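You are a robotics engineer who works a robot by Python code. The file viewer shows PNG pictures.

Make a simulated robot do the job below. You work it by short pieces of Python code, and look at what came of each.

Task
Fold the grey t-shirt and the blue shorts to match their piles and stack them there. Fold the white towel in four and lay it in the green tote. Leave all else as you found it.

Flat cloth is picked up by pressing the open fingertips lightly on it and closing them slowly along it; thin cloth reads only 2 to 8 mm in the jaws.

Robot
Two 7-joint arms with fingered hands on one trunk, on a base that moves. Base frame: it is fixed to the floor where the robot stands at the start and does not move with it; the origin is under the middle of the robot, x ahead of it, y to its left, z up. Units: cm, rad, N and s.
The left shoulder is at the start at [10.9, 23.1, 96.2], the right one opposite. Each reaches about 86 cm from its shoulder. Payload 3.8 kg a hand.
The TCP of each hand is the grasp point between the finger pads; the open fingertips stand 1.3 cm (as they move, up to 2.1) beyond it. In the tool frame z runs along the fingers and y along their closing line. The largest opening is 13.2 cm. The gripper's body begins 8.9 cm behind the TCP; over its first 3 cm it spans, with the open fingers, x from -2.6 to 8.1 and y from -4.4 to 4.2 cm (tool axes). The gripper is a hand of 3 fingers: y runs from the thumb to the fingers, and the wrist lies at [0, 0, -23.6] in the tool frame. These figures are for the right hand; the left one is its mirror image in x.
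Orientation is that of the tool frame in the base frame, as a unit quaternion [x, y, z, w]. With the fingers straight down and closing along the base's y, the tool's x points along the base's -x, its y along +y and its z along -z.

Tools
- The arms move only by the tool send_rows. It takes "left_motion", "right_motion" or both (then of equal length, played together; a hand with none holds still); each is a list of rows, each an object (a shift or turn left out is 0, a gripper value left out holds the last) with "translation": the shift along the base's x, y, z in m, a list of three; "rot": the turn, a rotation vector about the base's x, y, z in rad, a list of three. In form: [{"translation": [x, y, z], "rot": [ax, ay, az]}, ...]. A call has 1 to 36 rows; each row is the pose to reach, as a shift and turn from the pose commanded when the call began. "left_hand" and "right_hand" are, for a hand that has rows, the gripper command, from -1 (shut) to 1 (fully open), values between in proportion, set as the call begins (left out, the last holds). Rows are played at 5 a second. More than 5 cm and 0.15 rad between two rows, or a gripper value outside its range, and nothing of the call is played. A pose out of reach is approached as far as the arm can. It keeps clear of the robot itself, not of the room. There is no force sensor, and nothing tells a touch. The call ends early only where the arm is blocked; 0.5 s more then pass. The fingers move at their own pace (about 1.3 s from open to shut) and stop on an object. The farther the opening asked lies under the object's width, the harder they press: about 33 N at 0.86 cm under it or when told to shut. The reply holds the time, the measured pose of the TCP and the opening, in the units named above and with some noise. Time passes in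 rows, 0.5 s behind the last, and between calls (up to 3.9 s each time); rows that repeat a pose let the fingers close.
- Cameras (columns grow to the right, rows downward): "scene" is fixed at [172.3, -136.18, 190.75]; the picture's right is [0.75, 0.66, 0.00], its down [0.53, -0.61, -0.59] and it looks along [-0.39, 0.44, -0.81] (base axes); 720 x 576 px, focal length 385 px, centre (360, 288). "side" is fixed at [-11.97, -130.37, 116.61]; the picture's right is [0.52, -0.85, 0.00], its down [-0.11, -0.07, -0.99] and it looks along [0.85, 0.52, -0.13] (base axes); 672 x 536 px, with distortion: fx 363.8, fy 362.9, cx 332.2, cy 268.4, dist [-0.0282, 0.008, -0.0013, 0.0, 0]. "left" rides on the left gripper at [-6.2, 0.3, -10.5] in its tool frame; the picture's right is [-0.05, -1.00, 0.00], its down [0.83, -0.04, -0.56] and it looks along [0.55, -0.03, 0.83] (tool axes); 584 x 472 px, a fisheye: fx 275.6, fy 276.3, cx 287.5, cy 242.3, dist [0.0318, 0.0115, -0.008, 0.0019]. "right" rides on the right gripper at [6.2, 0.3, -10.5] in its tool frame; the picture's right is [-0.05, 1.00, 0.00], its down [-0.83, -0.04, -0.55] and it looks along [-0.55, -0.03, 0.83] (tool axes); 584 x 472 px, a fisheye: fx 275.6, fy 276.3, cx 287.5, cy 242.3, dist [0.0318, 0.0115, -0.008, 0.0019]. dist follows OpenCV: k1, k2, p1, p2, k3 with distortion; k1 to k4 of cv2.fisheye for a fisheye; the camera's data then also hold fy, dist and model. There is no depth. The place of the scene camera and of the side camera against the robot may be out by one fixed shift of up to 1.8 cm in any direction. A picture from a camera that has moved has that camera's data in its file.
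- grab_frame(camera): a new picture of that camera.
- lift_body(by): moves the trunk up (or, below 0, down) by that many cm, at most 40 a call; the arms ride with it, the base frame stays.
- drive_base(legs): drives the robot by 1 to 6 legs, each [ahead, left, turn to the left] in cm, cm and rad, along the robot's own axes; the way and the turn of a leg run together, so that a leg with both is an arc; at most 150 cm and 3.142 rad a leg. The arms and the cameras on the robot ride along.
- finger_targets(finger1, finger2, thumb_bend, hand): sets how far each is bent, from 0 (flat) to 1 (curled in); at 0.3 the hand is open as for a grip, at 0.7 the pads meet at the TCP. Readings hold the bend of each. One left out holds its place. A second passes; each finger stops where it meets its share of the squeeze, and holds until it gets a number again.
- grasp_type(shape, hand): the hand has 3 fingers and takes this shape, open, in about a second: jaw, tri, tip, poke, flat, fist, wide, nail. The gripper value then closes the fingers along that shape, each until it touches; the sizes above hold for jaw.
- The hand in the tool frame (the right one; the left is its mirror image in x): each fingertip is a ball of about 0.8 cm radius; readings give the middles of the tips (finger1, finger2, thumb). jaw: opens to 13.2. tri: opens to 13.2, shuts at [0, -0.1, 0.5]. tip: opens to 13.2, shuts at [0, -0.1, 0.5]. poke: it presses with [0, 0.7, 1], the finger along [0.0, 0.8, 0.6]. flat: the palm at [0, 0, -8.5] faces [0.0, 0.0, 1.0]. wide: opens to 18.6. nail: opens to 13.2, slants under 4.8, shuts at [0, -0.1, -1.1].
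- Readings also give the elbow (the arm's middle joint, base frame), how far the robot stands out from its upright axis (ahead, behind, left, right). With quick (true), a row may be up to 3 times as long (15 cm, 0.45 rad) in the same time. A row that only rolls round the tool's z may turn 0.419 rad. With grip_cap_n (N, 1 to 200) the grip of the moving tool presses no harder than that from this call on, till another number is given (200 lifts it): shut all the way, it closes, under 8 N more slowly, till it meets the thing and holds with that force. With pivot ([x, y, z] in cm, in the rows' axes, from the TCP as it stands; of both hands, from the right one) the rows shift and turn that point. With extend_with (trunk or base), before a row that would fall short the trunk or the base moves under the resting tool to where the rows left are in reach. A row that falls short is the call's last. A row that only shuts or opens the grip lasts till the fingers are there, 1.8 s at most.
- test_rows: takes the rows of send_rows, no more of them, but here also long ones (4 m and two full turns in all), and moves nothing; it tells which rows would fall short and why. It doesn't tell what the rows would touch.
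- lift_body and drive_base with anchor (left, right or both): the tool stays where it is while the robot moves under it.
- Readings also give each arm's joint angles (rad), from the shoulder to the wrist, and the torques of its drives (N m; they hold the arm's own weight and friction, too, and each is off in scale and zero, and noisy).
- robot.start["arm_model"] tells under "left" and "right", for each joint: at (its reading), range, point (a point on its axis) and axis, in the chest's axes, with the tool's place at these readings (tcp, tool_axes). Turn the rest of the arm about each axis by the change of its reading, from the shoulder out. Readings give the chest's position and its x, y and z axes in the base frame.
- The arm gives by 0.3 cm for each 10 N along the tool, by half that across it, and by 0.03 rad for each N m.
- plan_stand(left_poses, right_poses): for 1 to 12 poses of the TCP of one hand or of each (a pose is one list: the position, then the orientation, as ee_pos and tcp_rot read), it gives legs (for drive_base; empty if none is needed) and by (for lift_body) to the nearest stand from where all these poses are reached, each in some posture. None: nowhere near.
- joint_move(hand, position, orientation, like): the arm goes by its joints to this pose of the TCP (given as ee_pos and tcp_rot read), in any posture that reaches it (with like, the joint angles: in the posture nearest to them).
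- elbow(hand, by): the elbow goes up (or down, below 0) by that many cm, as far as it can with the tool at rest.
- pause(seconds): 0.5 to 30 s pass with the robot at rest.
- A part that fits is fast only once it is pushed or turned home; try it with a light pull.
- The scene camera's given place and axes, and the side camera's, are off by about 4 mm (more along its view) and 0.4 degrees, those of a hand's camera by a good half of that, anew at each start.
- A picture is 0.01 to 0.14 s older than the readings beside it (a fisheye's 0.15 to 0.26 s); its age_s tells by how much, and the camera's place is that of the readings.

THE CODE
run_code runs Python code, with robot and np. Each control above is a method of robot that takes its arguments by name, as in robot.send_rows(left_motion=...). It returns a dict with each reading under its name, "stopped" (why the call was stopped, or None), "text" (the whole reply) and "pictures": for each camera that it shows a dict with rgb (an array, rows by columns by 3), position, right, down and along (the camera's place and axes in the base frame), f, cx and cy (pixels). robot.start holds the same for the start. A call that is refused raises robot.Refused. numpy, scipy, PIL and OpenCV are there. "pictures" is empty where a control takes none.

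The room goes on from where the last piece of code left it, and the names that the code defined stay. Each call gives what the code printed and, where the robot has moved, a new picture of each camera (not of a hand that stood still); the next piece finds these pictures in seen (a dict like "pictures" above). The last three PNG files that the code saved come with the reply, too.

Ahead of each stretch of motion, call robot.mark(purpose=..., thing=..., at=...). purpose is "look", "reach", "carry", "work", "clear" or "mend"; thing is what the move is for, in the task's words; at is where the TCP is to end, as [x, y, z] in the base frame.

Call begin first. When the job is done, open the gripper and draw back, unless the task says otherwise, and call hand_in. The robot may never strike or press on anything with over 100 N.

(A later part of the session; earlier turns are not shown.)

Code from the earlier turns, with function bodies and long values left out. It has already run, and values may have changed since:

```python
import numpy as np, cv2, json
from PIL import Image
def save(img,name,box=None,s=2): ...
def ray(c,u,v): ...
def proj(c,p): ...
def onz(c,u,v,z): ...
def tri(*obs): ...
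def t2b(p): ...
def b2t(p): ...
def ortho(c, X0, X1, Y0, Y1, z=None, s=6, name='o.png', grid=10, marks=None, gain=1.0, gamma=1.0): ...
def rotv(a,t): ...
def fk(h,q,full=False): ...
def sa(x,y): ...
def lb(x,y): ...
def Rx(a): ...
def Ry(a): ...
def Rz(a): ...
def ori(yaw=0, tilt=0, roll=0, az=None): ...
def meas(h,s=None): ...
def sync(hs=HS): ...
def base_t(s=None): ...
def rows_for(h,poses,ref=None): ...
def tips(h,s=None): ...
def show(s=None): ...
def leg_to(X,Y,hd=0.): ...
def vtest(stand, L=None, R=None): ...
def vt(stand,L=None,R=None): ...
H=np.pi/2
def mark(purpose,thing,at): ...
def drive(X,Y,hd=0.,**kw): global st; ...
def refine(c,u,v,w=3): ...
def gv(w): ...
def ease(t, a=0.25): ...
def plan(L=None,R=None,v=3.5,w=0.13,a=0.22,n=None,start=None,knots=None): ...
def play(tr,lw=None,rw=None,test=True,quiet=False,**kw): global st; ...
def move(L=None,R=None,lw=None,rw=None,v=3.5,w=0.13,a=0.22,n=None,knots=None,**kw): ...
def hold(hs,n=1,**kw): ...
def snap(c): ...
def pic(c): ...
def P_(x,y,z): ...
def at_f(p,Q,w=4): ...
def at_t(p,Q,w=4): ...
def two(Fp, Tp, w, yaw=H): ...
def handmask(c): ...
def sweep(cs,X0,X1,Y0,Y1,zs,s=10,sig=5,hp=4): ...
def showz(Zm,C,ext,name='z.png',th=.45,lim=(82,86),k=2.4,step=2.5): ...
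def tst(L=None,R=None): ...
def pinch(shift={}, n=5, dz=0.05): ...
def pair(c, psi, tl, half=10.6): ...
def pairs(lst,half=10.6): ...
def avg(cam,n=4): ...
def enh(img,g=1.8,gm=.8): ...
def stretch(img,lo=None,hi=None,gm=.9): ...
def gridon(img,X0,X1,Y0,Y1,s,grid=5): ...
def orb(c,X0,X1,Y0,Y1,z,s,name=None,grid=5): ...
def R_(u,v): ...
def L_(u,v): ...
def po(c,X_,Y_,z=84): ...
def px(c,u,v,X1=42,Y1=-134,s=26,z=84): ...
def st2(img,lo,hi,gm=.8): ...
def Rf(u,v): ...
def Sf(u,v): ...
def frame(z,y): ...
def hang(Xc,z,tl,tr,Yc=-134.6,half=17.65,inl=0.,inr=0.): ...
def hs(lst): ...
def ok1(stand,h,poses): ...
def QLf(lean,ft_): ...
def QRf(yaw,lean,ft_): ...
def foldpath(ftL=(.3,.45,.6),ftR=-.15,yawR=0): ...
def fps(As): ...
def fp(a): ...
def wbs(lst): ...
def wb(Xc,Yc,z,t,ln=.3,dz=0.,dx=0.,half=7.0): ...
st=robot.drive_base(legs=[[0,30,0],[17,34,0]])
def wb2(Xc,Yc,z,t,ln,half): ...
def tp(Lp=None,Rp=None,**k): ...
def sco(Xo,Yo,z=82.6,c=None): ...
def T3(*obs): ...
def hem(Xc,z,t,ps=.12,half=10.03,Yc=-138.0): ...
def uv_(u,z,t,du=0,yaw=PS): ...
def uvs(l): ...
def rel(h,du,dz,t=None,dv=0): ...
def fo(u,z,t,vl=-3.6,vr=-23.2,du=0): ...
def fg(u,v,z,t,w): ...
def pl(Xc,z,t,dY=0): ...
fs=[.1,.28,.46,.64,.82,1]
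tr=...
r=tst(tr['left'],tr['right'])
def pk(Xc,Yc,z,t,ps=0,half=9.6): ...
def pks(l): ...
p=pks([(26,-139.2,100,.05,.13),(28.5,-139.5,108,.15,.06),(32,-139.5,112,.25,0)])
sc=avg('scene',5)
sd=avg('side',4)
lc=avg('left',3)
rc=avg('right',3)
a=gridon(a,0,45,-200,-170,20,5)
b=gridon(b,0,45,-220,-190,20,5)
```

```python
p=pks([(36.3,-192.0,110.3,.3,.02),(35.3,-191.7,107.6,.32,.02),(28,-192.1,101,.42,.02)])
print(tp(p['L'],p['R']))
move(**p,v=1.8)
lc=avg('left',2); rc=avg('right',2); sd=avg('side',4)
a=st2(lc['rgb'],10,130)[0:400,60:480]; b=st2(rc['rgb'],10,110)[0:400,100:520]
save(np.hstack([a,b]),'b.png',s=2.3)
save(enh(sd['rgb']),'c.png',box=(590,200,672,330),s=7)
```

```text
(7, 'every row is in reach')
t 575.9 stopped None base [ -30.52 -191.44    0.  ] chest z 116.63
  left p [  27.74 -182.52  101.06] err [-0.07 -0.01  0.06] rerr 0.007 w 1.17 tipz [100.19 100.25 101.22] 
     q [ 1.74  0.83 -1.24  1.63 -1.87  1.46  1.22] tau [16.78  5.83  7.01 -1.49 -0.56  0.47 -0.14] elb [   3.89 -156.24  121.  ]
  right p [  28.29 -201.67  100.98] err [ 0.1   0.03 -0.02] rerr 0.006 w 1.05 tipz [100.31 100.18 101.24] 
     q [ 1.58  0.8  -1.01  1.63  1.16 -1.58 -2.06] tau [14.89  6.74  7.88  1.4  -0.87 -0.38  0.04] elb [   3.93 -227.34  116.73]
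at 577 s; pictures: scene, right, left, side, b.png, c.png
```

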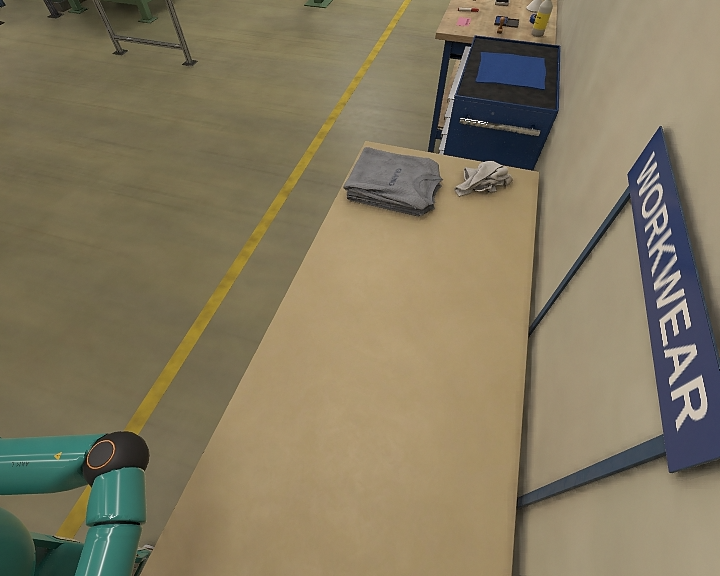

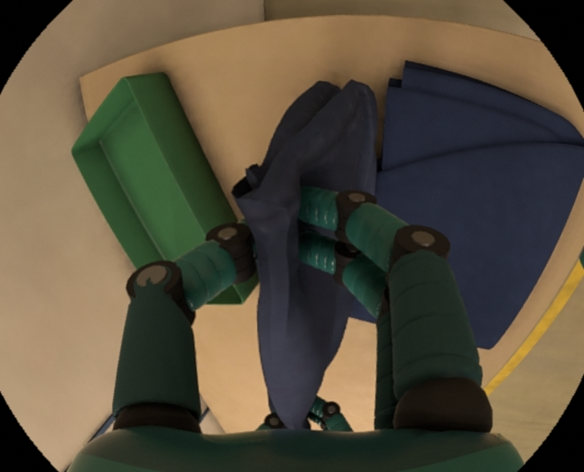

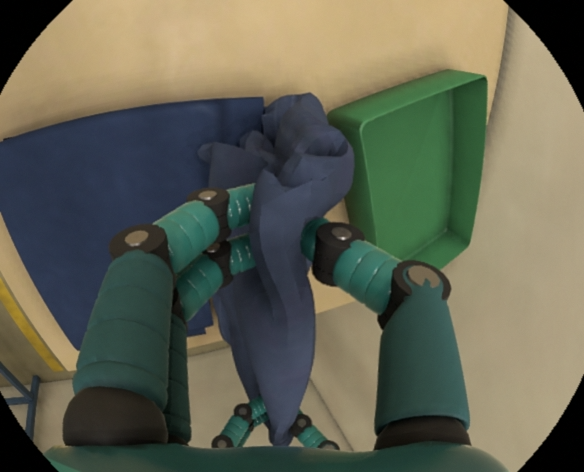

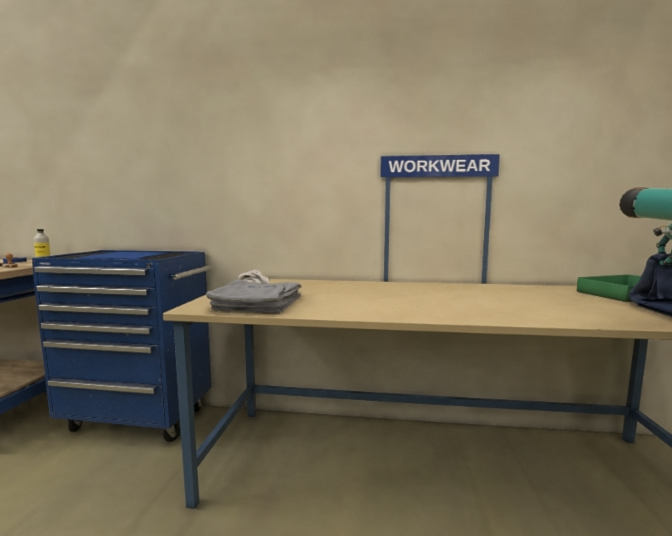

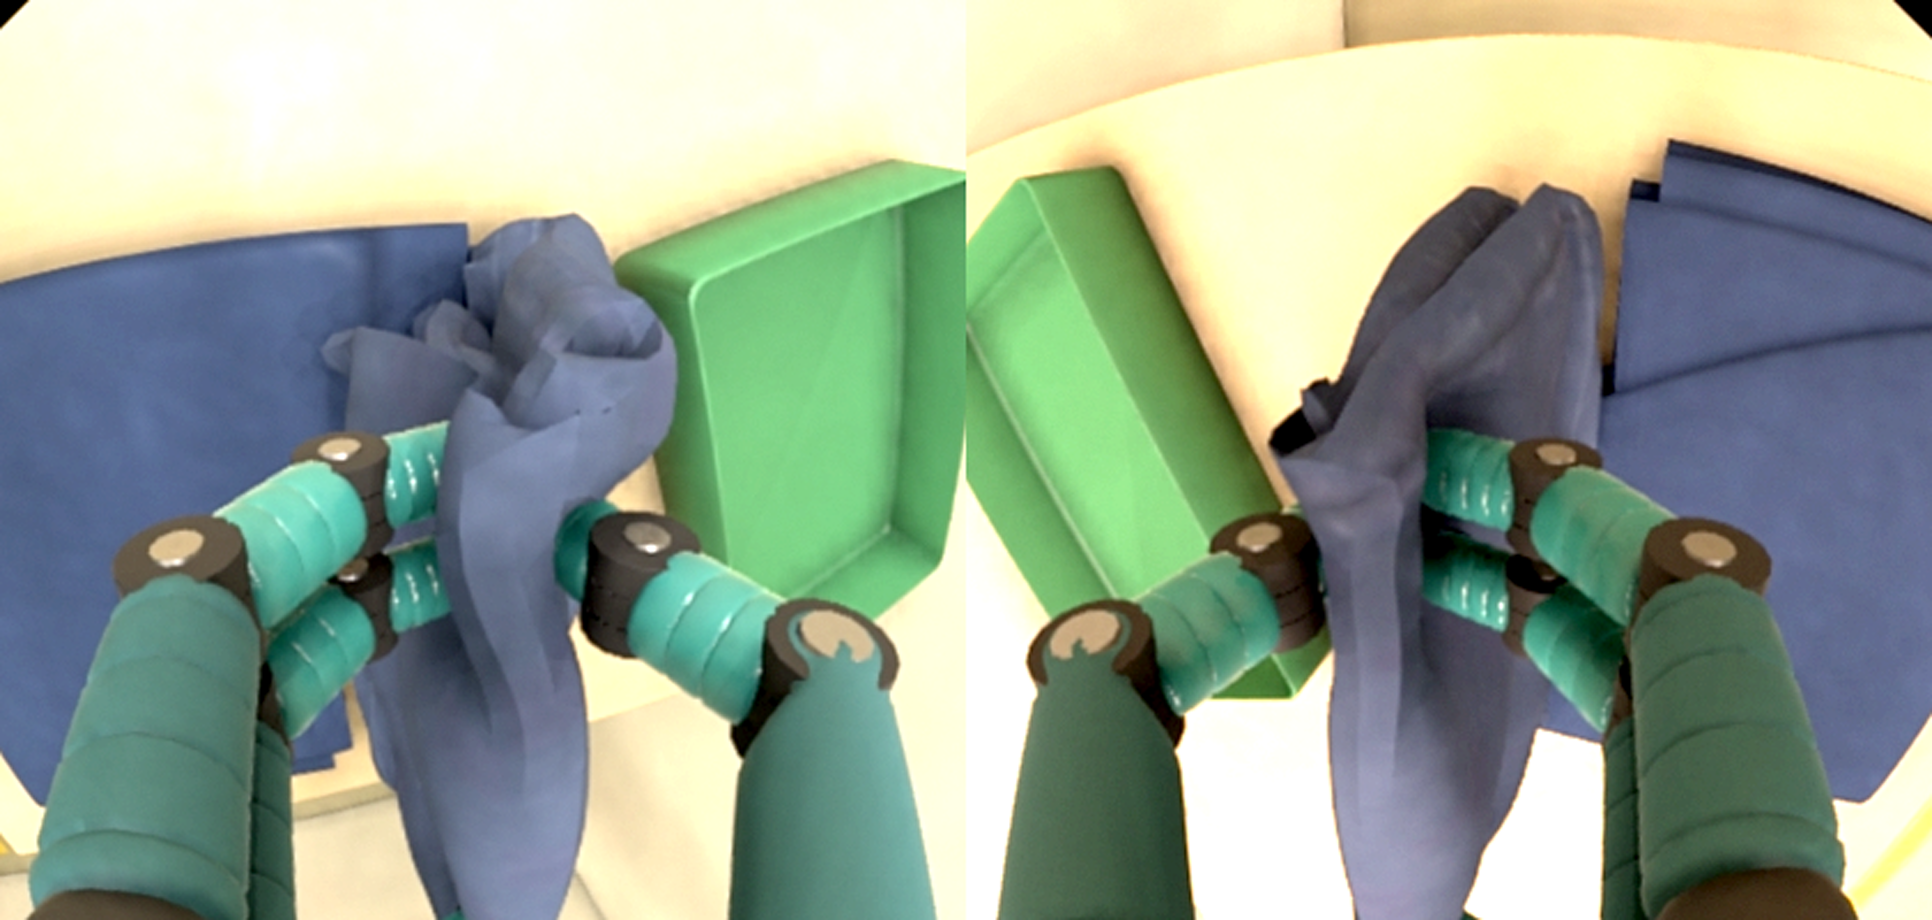

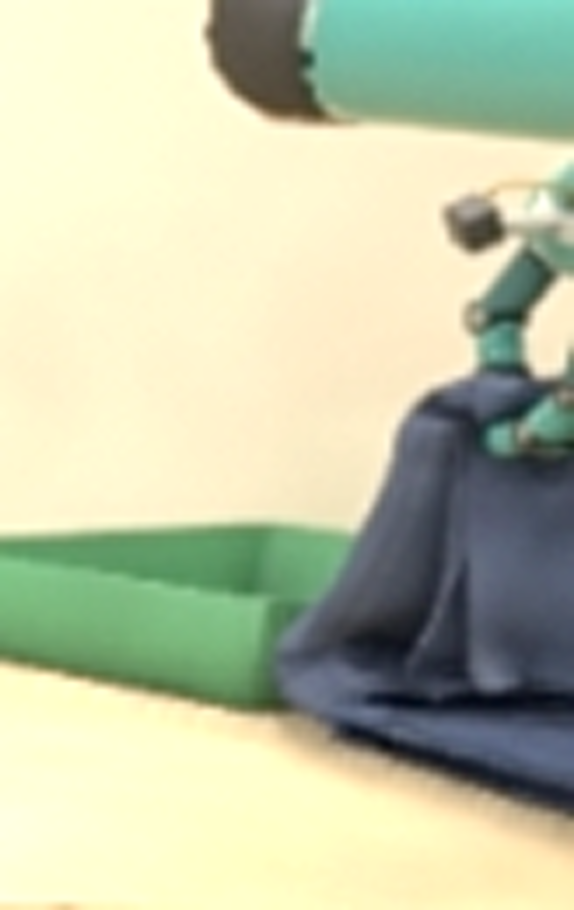

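```python
for z in (82.5,83.5,84.6): print(z,b2t(onz(lc,264,115,z)), b2t(onz(lc,263,97,z)))
print('bulge',T3((lc,308,94),(sd,630,294.3)))
print('hem',T3((lc,203,152),(sd,659,298)))
save(st2(lc['rgb'],15,110),'a.png',box=(180,70,370,200),s=8)
save(st2(sd['rgb'],10,110),'b.png',box=(615,265,672,320),s=14)
print(tips('left'))
```

```text
82.5 [  33.26 -180.14   82.5 ] [  33.05 -178.23   82.5 ]
83.5 [  32.89 -180.01   83.5 ] [  32.69 -178.16   83.5 ]
84.6 [  32.49 -179.86   84.6 ] [  32.3  -178.09   84.6 ]
bulge (array([  35.43, -177.75,   87.2 ]), array([0.36, 0.36]))
hem (array([  26.06, -182.35,   87.67]), array([0.01, 0.01]))
[[  26.76 -181.33  100.19]
 [  26.76 -183.83  100.25]
 [  28.63 -182.47  101.22]]
at 577 s; pictures: a.png, b.png
```

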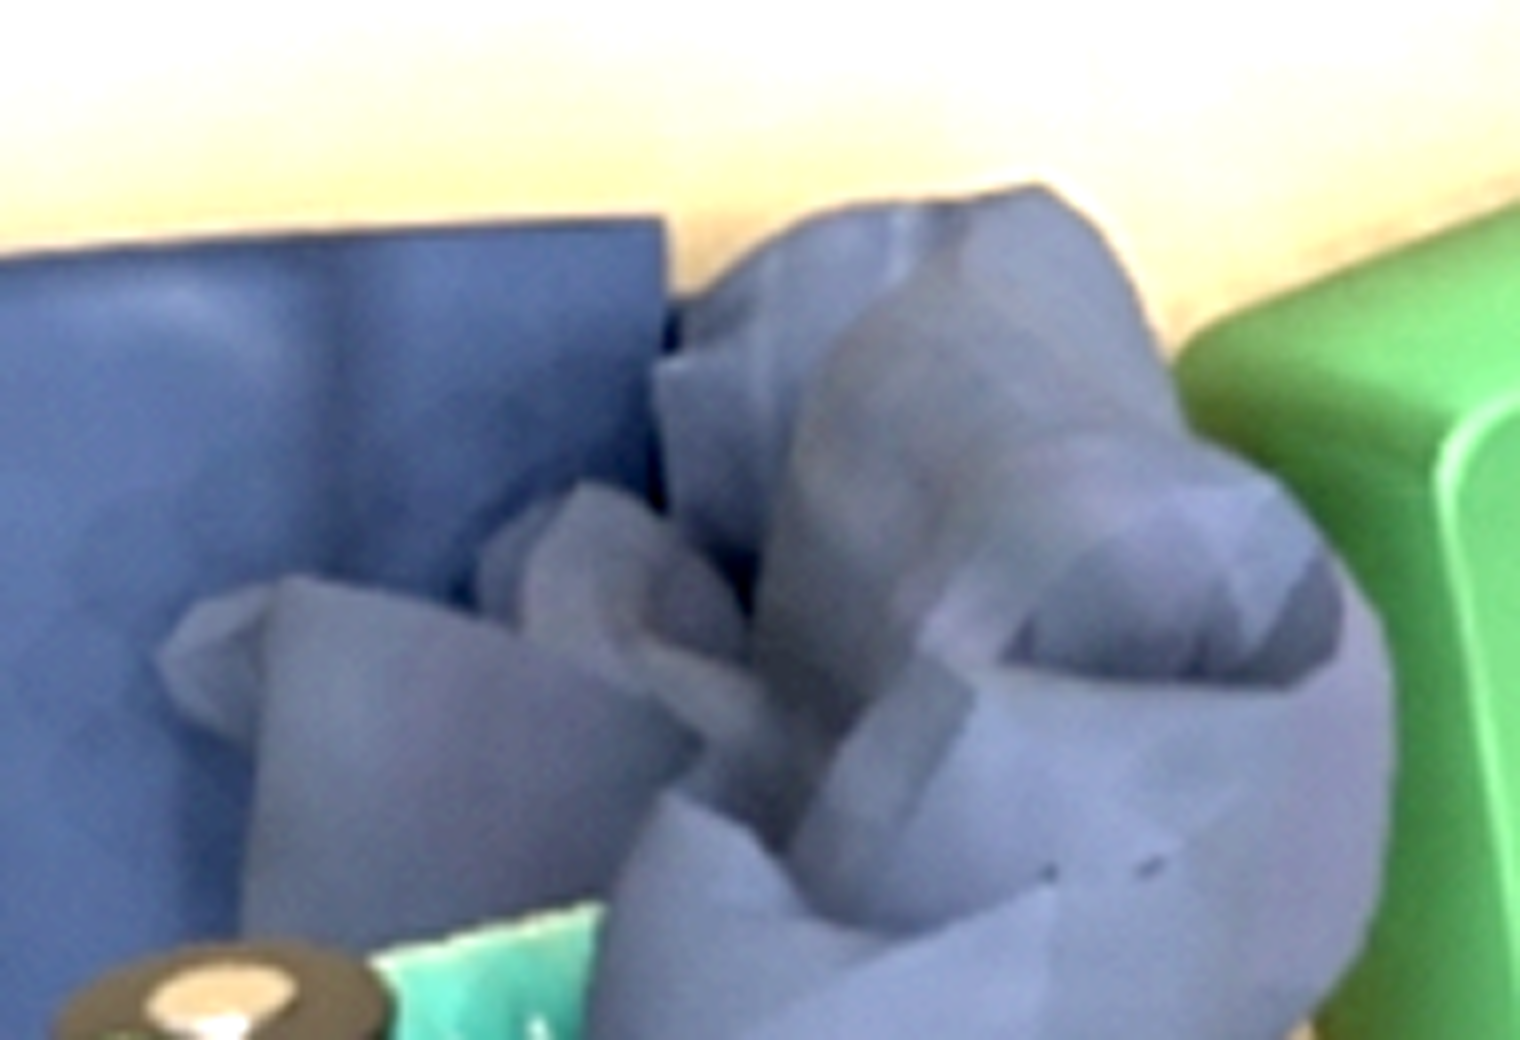

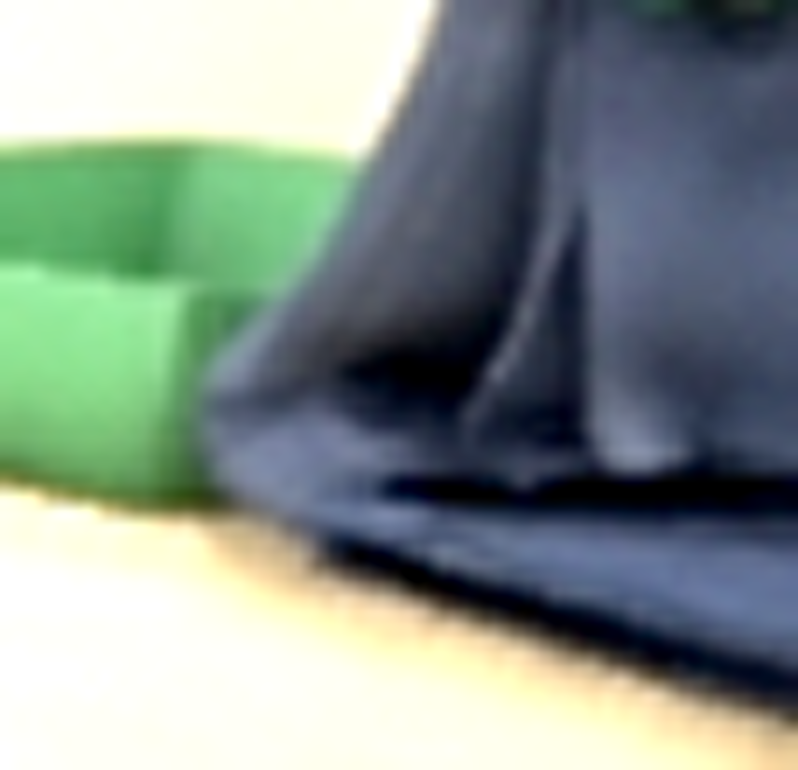

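```python
p=pks([(22.3,-192.4,98.6,.5,.02),(15.5,-192.8,94.2,.6,.025),(10.9,-193.1,90,.68,.03),(9.7,-193.2,88.2,.7,.03)])
print(tp(p['L'],p['R']))
move(**p,v=1.9)
lc=avg('left',2); rc=avg('right',2); sd=avg('side',4)
a=st2(lc['rgb'],10,130)[0:400,60:520]; b=st2(rc['rgb'],10,110)[0:400,60:520]
save(np.hstack([a,b]),'b.png',s=2.1)
save(enh(sd['rgb']),'c.png',box=(590,240,672,330),s=9)
```

```text
(9, 'every row is in reach')
t 580.1 stopped None base [ -30.52 -191.44    0.  ] chest z 116.65
  left p [   9.5  -183.68   88.35] err [ 0.09 -0.08  0.15] rerr 0.007 w 1.16 tipz [87.25 87.29 88.75] 
     q [ 1.48  0.74 -1.55  2.39 -2.58  1.75  2.01] tau [11.63  4.02  4.48  1.45 -0.11  0.7  -0.09] elb [   3.78 -156.36  111.75]
  right p [  10.15 -202.72   88.27] err [0.16 0.08 0.07] rerr 0.003 w 1.04 tipz [87.48 87.41 88.95] 
     q [ 1.2   0.89 -1.3   2.45  0.44 -1.72 -1.44] tau [ 9.74  5.46  5.87  3.51 -0.58 -0.83 -0.05] elb [  -1.38 -232.63  106.82]
at 580 s; pictures: scene, right, left, side, b.png, c.png
```

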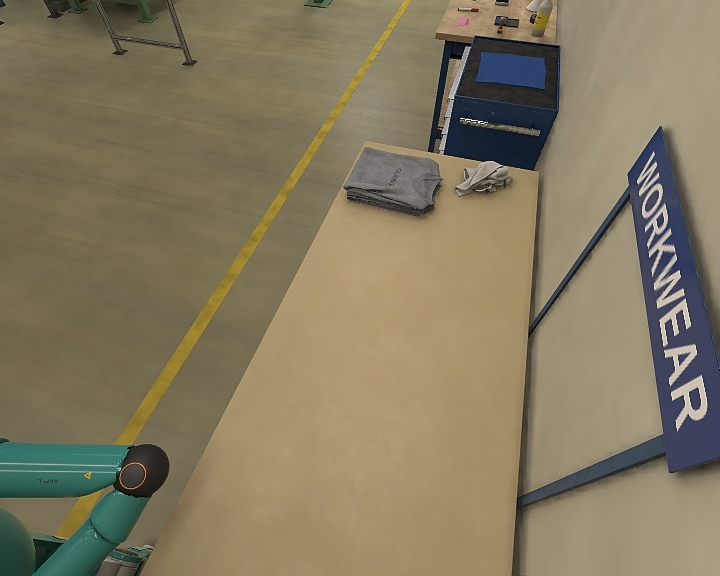

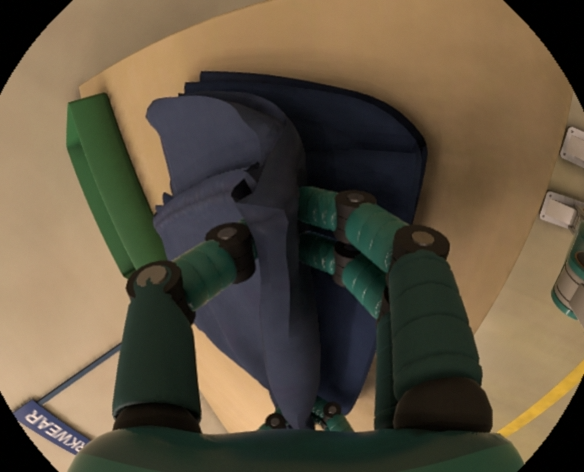

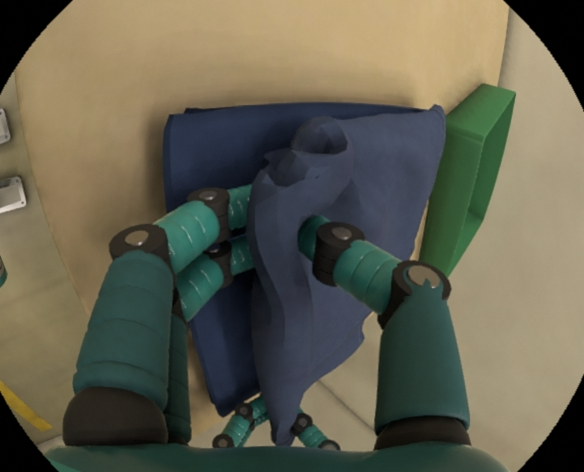

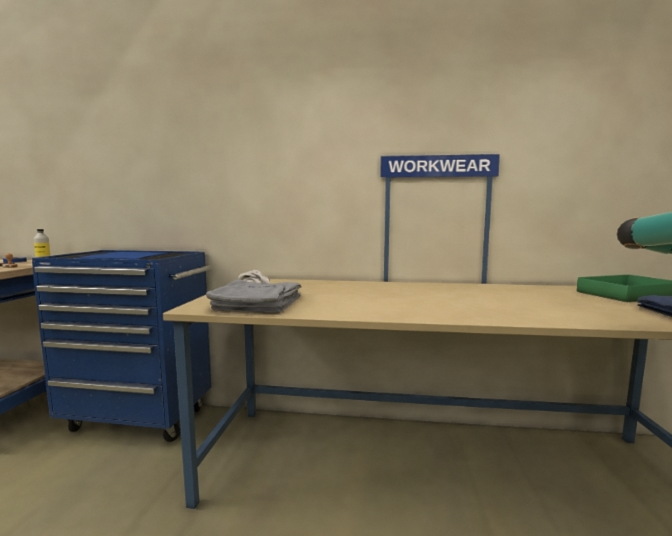

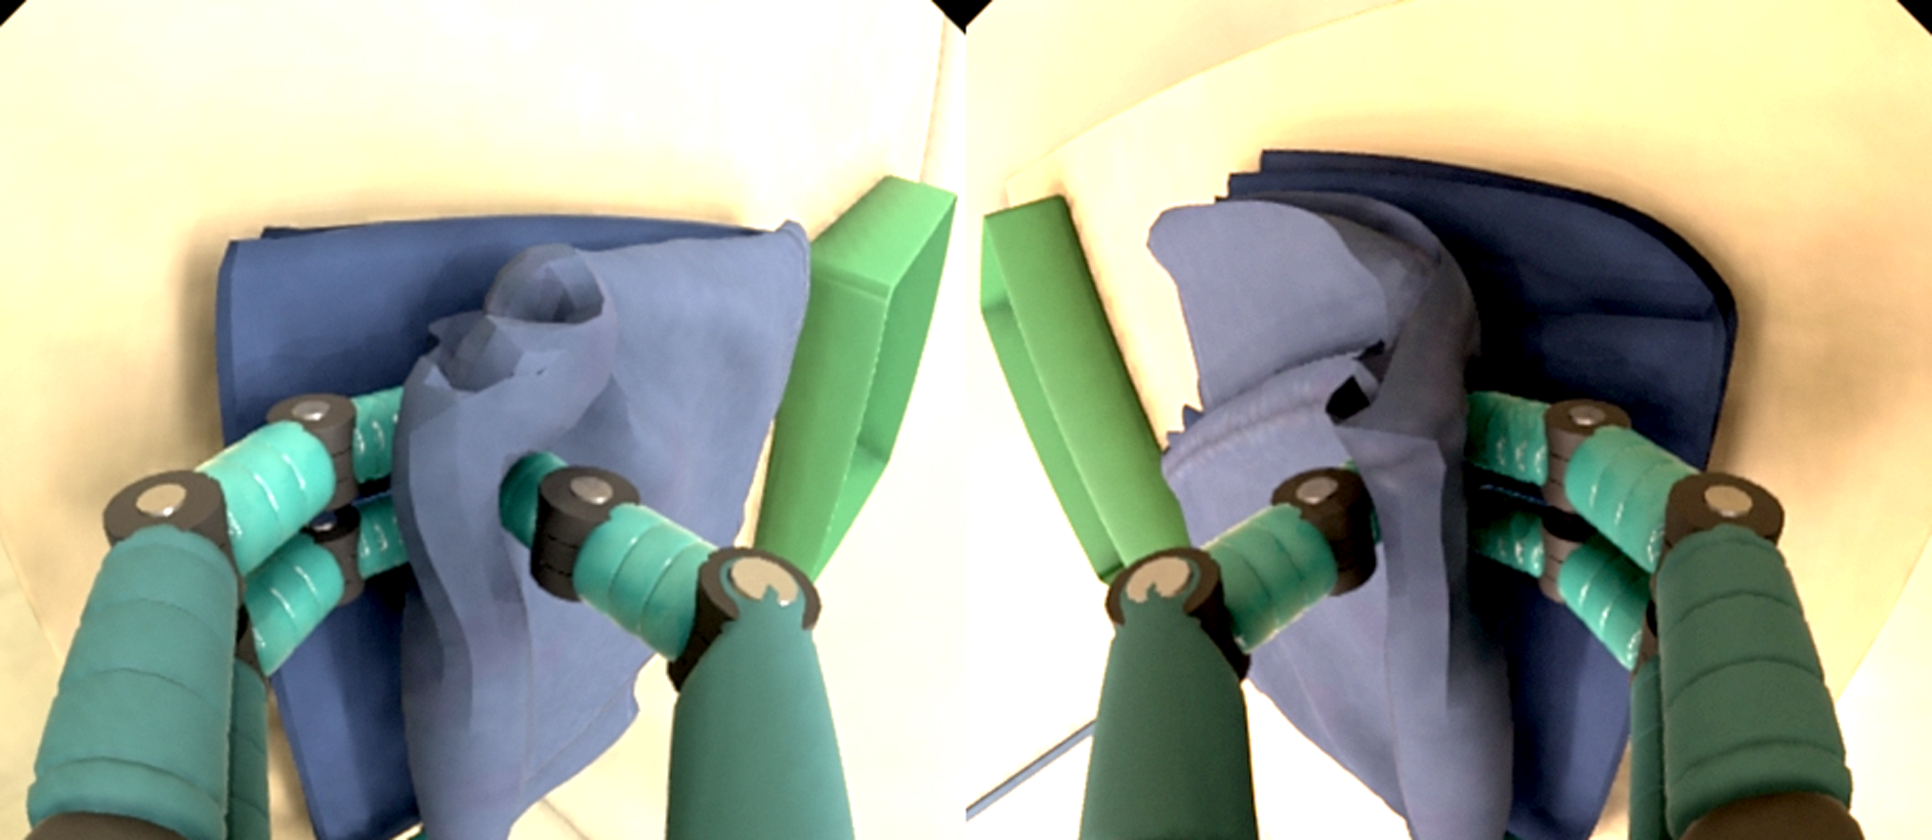

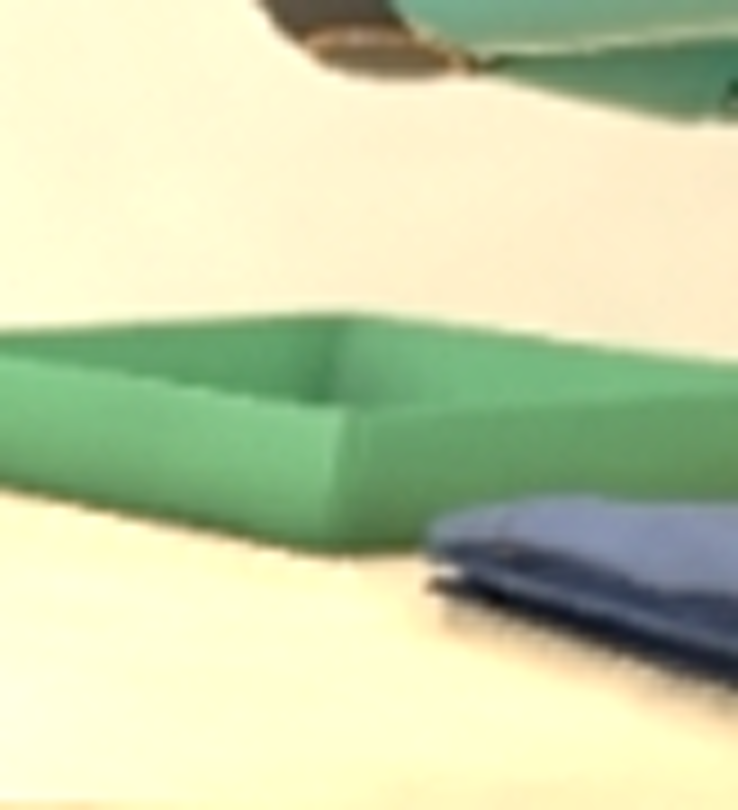

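```python
a=ortho(lc,0,40,-200,-172,z=86.3,s=22,name=None,grid=0,gain=1.9,gamma=.8); a=gridon(a,0,40,-200,-172,22,2)
b=ortho(rc,0,40,-214,-186,z=86.0,s=22,name=None,grid=0,gain=2.2,gamma=.8); b=gridon(b,0,40,-214,-186,22,2)
Image.fromarray(np.hstack([a,b])).save('a.png')
print('band left',T3((lc,438,106),(sd,637.5,300.3)))
print('band right',T3((lc,363,338),(rc,157,209)))
```

```text
band left (array([  29.8 , -177.45,   85.9 ]), array([0.06, 0.06]))
band right (array([  21.46, -200.63,   89.16]), array([0.42, 0.42]))
at 580 s; pictures: a.png
```

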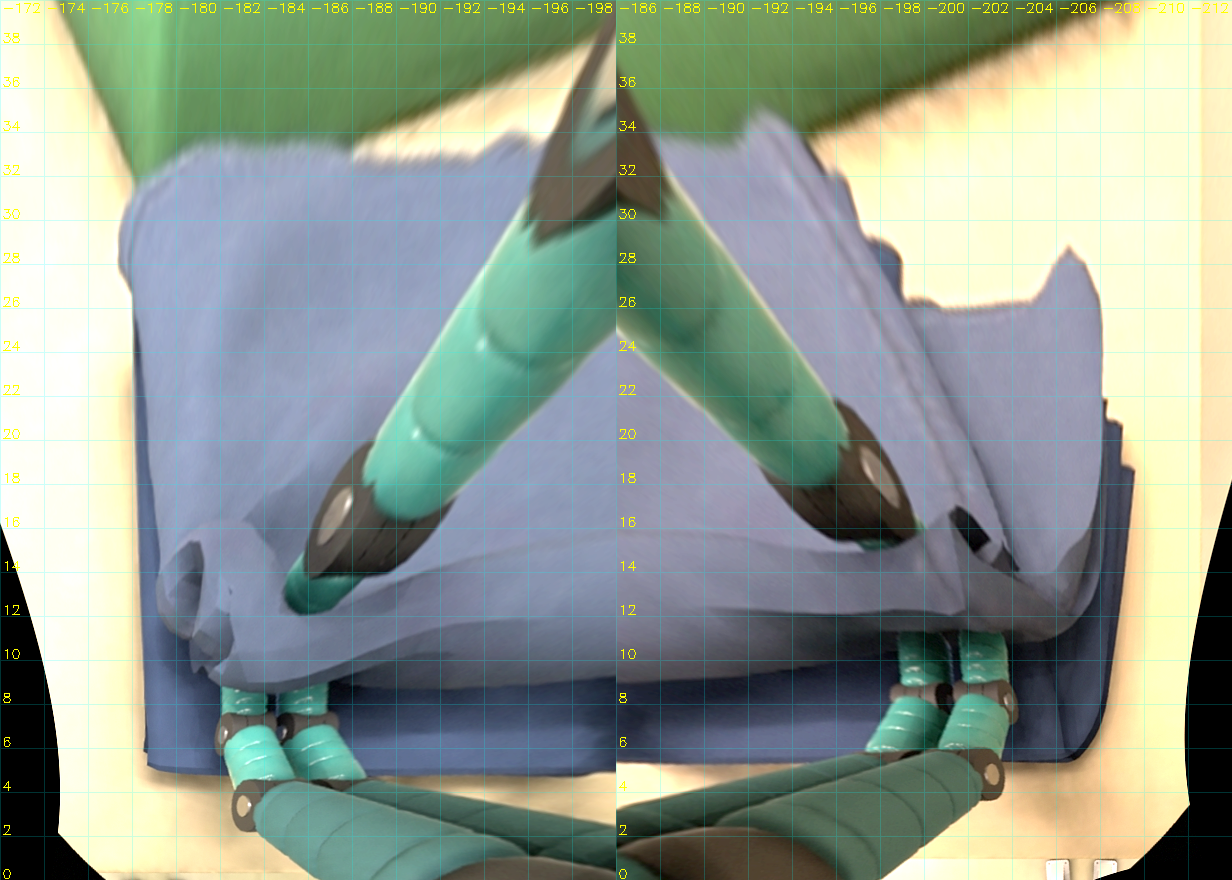

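```python
p=pks([(9.0,-193.3,87.6,.72,0.0)])
move(**p,n=2,quiet=True)
mark('clear','blue shorts',(12,-203,104))
p=pks([(7.9,-193.3,87.9,.72,0.0)])
move(**p,n=3,lw=3.5,rw=3.5,quiet=True)
p=pks([(5.4,-193.3,89.8,.6,0),(4.5,-193.3,95,.42,0),(12,-193.3,104,.1,0)])
print(tp(p['L'],p['R']))
move(**p,v=2.5,lw=4,rw=4)
lc=avg('left',3); rc=avg('right',3); sd=avg('side',4)
a=ortho(lc,0,40,-212,-172,z=86.0,s=22,name=None,grid=0,gain=1.9,gamma=.8); a=gridon(a,0,40,-212,-172,22,5)
b=ortho(rc,0,40,-214,-174,z=86.0,s=22,name=None,grid=0,gain=2.2,gamma=.8); b=gridon(b,0,40,-214,-174,22,5)
Image.fromarray(np.hstack([a,b])).save('a.png')
```

```text
(8, 'right hand would fall short: row 2, 3, 4 (row 2: joint 3, 4 at its end (1 is at the shoulder); short by 1.4 cm and 0.052 rad; another posture of the arm reaches the last pose; with extend_with the robot looks for a place from which the rows are in reach)')
NOT PLAYED: right hand would fall short: row 2, 3, 4, 5, 6, 7 (row 2: joint 4, 6 at its end (1 is at the shoulder); short by 1.3 cm and 0.052 rad; another posture of the arm reaches the last pose; with extend_with the robot looks for a place from which the rows are in reach)
left fingertips at the last pose, as now bent (base frame): [[147.6, -173.5, 103.3], [148.6, -175.7, 103.3], [152.9, -172.5, 104.0]]
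right fingertips at the last pose, as now bent (base frame): [[156.4, -193.2, 103.3], [155.5, -191.1, 103.3], [160.8, -190.0, 104.0]]
Traceback (most recent call last):
  File "code192", line 8, in <module>
    move(**p,v=2.5,lw=4,rw=4)
    ~~~~^^^^^^^^^^^^^^^^^^^^^
  File "code13", line 47, in move
    play(plan(L,R,v,w,a,n,knots=knots),lw,rw,**kw)
    ~~~~^^^^^^^^^^^^^^^^^^^^^^^^^^^^^^^^^^^^^^^^^^
  File "code13", line 35, in play
    print('NOT PLAYED:',t); raise RuntimeError('out of reach')
                            ^^^^^^^^^^^^^^^^^^^^^^^^^^^^^^^^^^
RuntimeError: out of reach
at 582 s; pictures: scene, right, left, side
```

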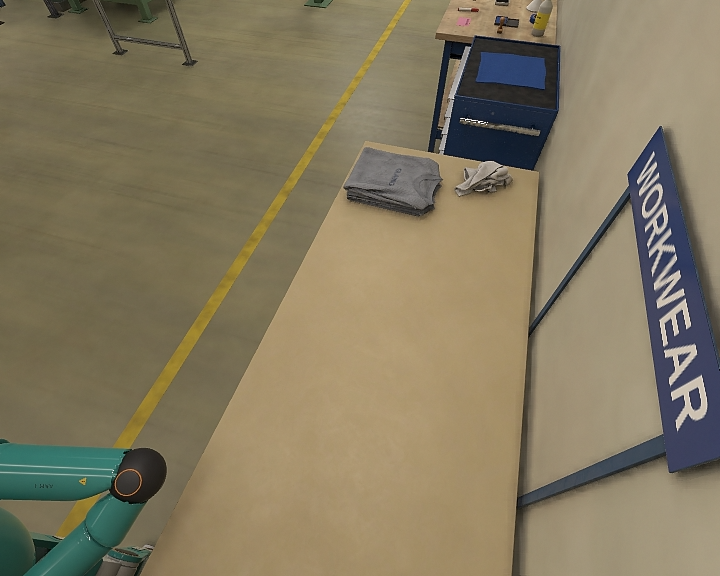

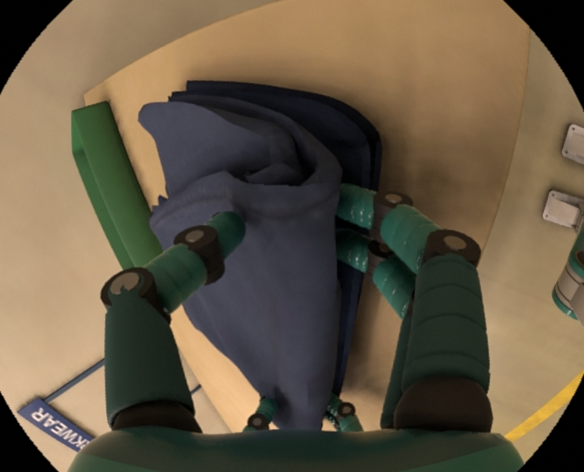

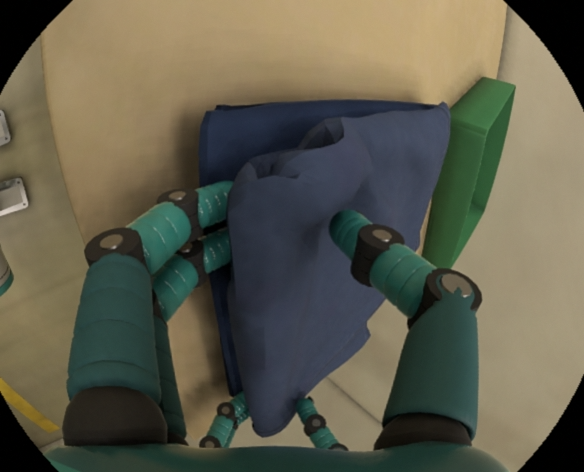

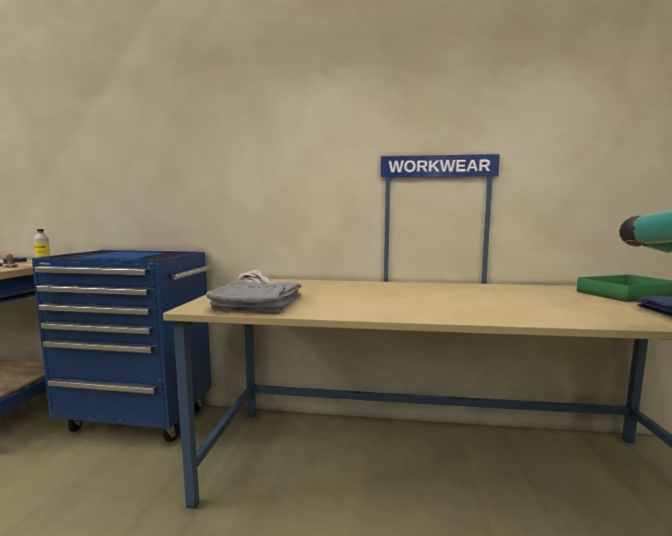

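```python
for cand in ([(6.3,-193.3,88.7,.52,0),(5.3,-193.3,91,.35,0),(6,-193.3,96,.17,0),(13,-193.3,104,.0,0)],
             [(6.5,-193.3,88.6,.48,0),(5.5,-193.3,90.5,.27,0),(6.5,-193.3,96,.08,0),(13,-193.3,104,-.05,0)]):
    p=pks(cand); r=tp(p['L'],p['R']); print(r)
    if 'every row' in r[1]: break
assert 'every row' in r[1]
move(**p,v=2.5,w=.1,lw=4,rw=4)
lc=avg('left',3); rc=avg('right',3); sd=avg('side',4)
a=ortho(lc,0,40,-212,-172,z=86.0,s=22,name=None,grid=0,gain=1.9,gamma=.8); a=gridon(a,0,40,-212,-172,22,5)
b=ortho(rc,0,40,-214,-174,z=86.0,s=22,name=None,grid=0,gain=2.2,gamma=.8); b=gridon(b,0,40,-214,-174,22,5)
Image.fromarray(np.hstack([a,b])).save('a.png')
```

```text
(10, 'every row is in reach')
t 585.3 stopped None base [ -30.52 -191.44    0.  ] chest z 116.65
  left p [  13.02 -183.79  104.18] err [ 0.02 -0.09  0.18] rerr 0.003 w 4.05 tipz [103.66 103.62 103.76] 
     q [ 1.79  0.87 -1.16  1.8  -1.38  1.69  1.35] tau [15.19  4.87  6.76 -0.93 -0.12 -0.01 -0.05] elb [   3.44 -155.82  123.4 ]
  right p [  13.16 -202.8   104.03] err [0.16 0.1  0.03] rerr 0.006 w 4.07 tipz [103.54 103.61 103.7 ] 
     q [ 1.67  0.93 -1.01  1.85  1.71 -1.78 -1.84] tau [12.84  4.39  7.55  0.9  -0.24  0.06 -0.01] elb [   2.4  -230.07  120.8 ]
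at 585 s; pictures: scene, right, left, side, a.png
```

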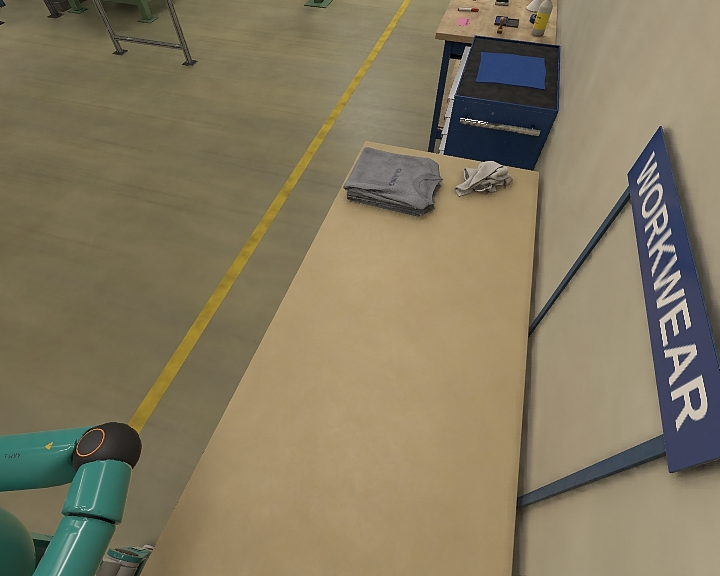

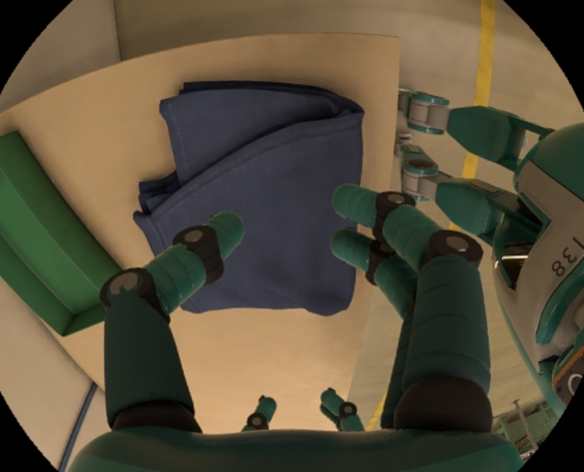

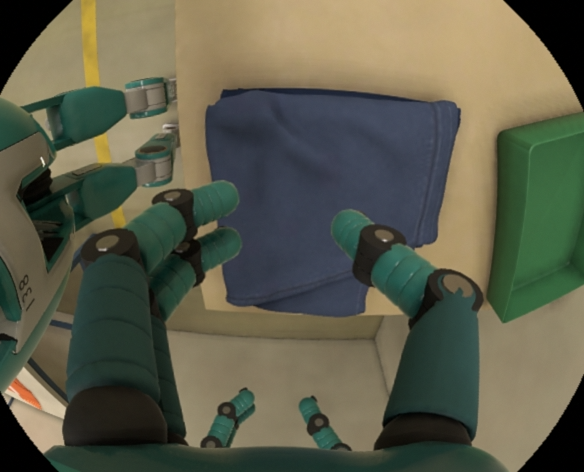

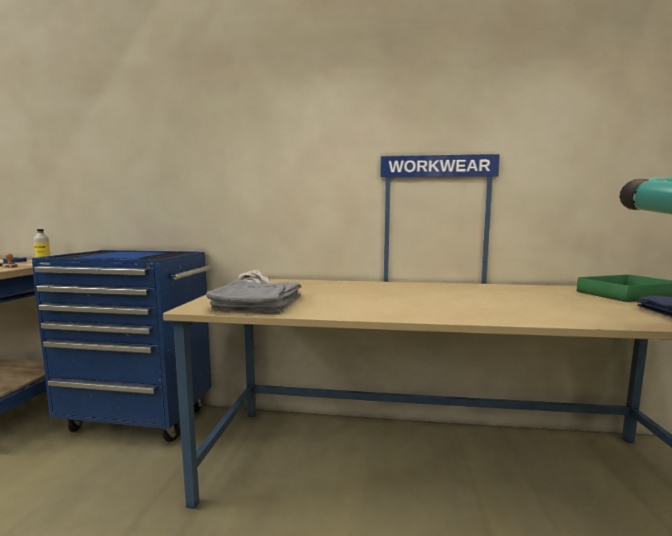

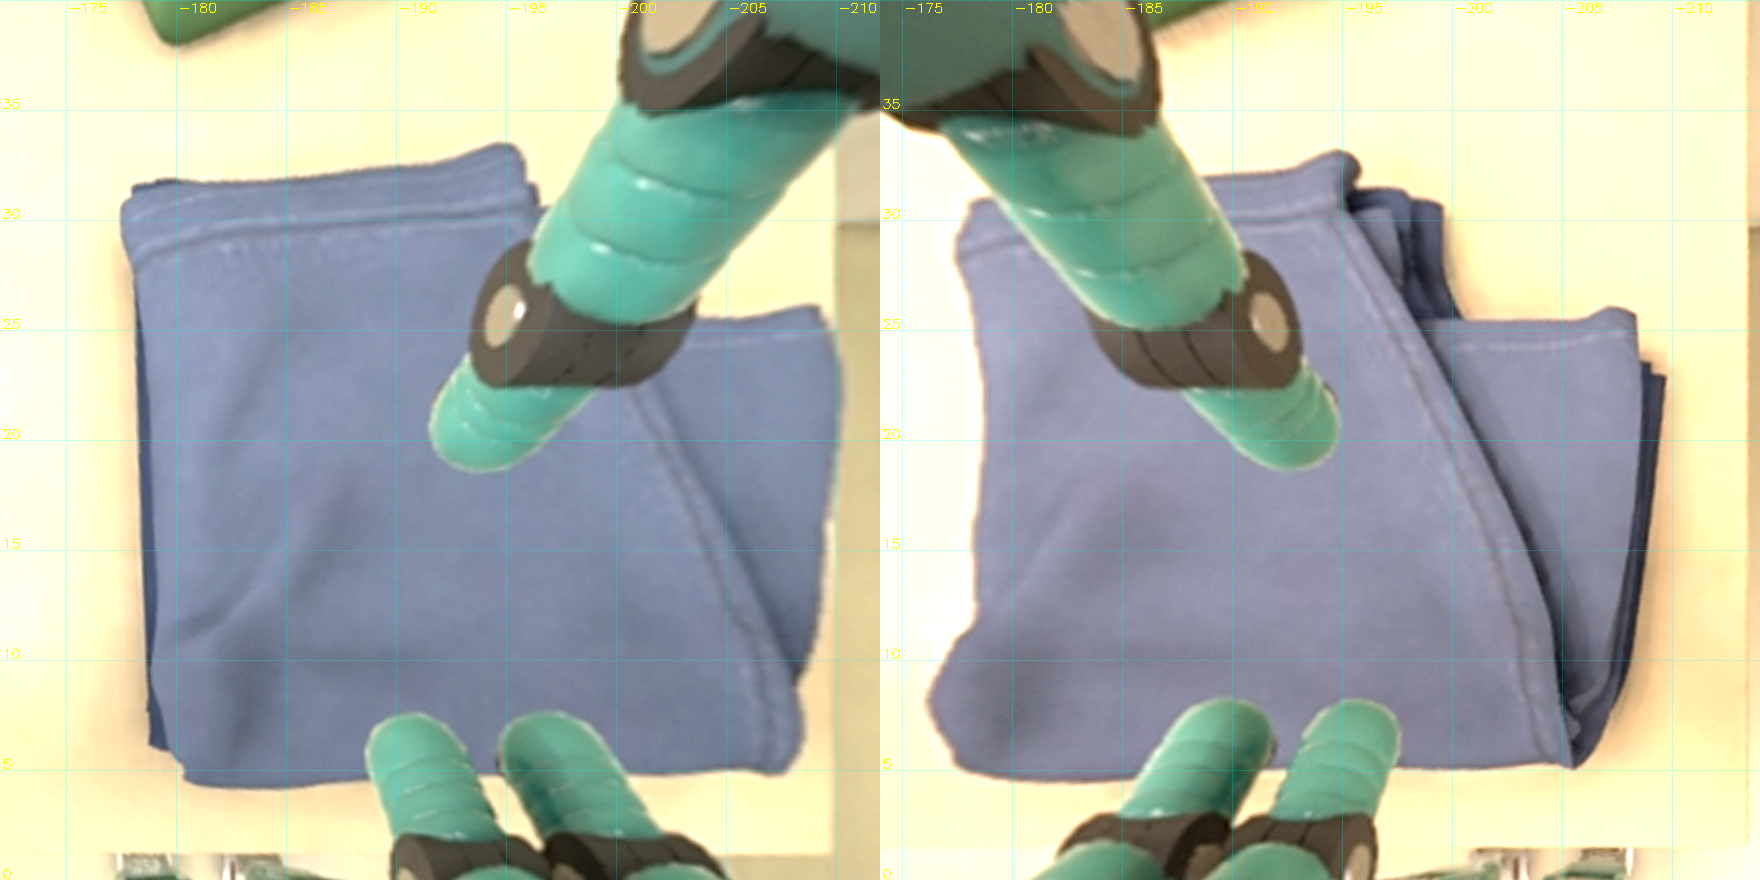

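```python
sc=avg('scene',12); sd=avg('side',8); sc_tw0=sc; sd_tw0=sd
save(st2(sc['rgb'],20,210,1.0),'a.png',box=(440,150,525,205),s=16)
save(st2(sd['rgb'],20,220,1.0),'b.png',box=(225,258,285,295),s=18)
a=ortho(sc,30,80,-45,5,z=84,s=18,name=None,grid=0,gain=1.3); Image.fromarray(gridon(a,30,80,-45,5,18,5)).save('c.png')
```

```text
at 585 s; pictures: a.png, b.png, c.png
```

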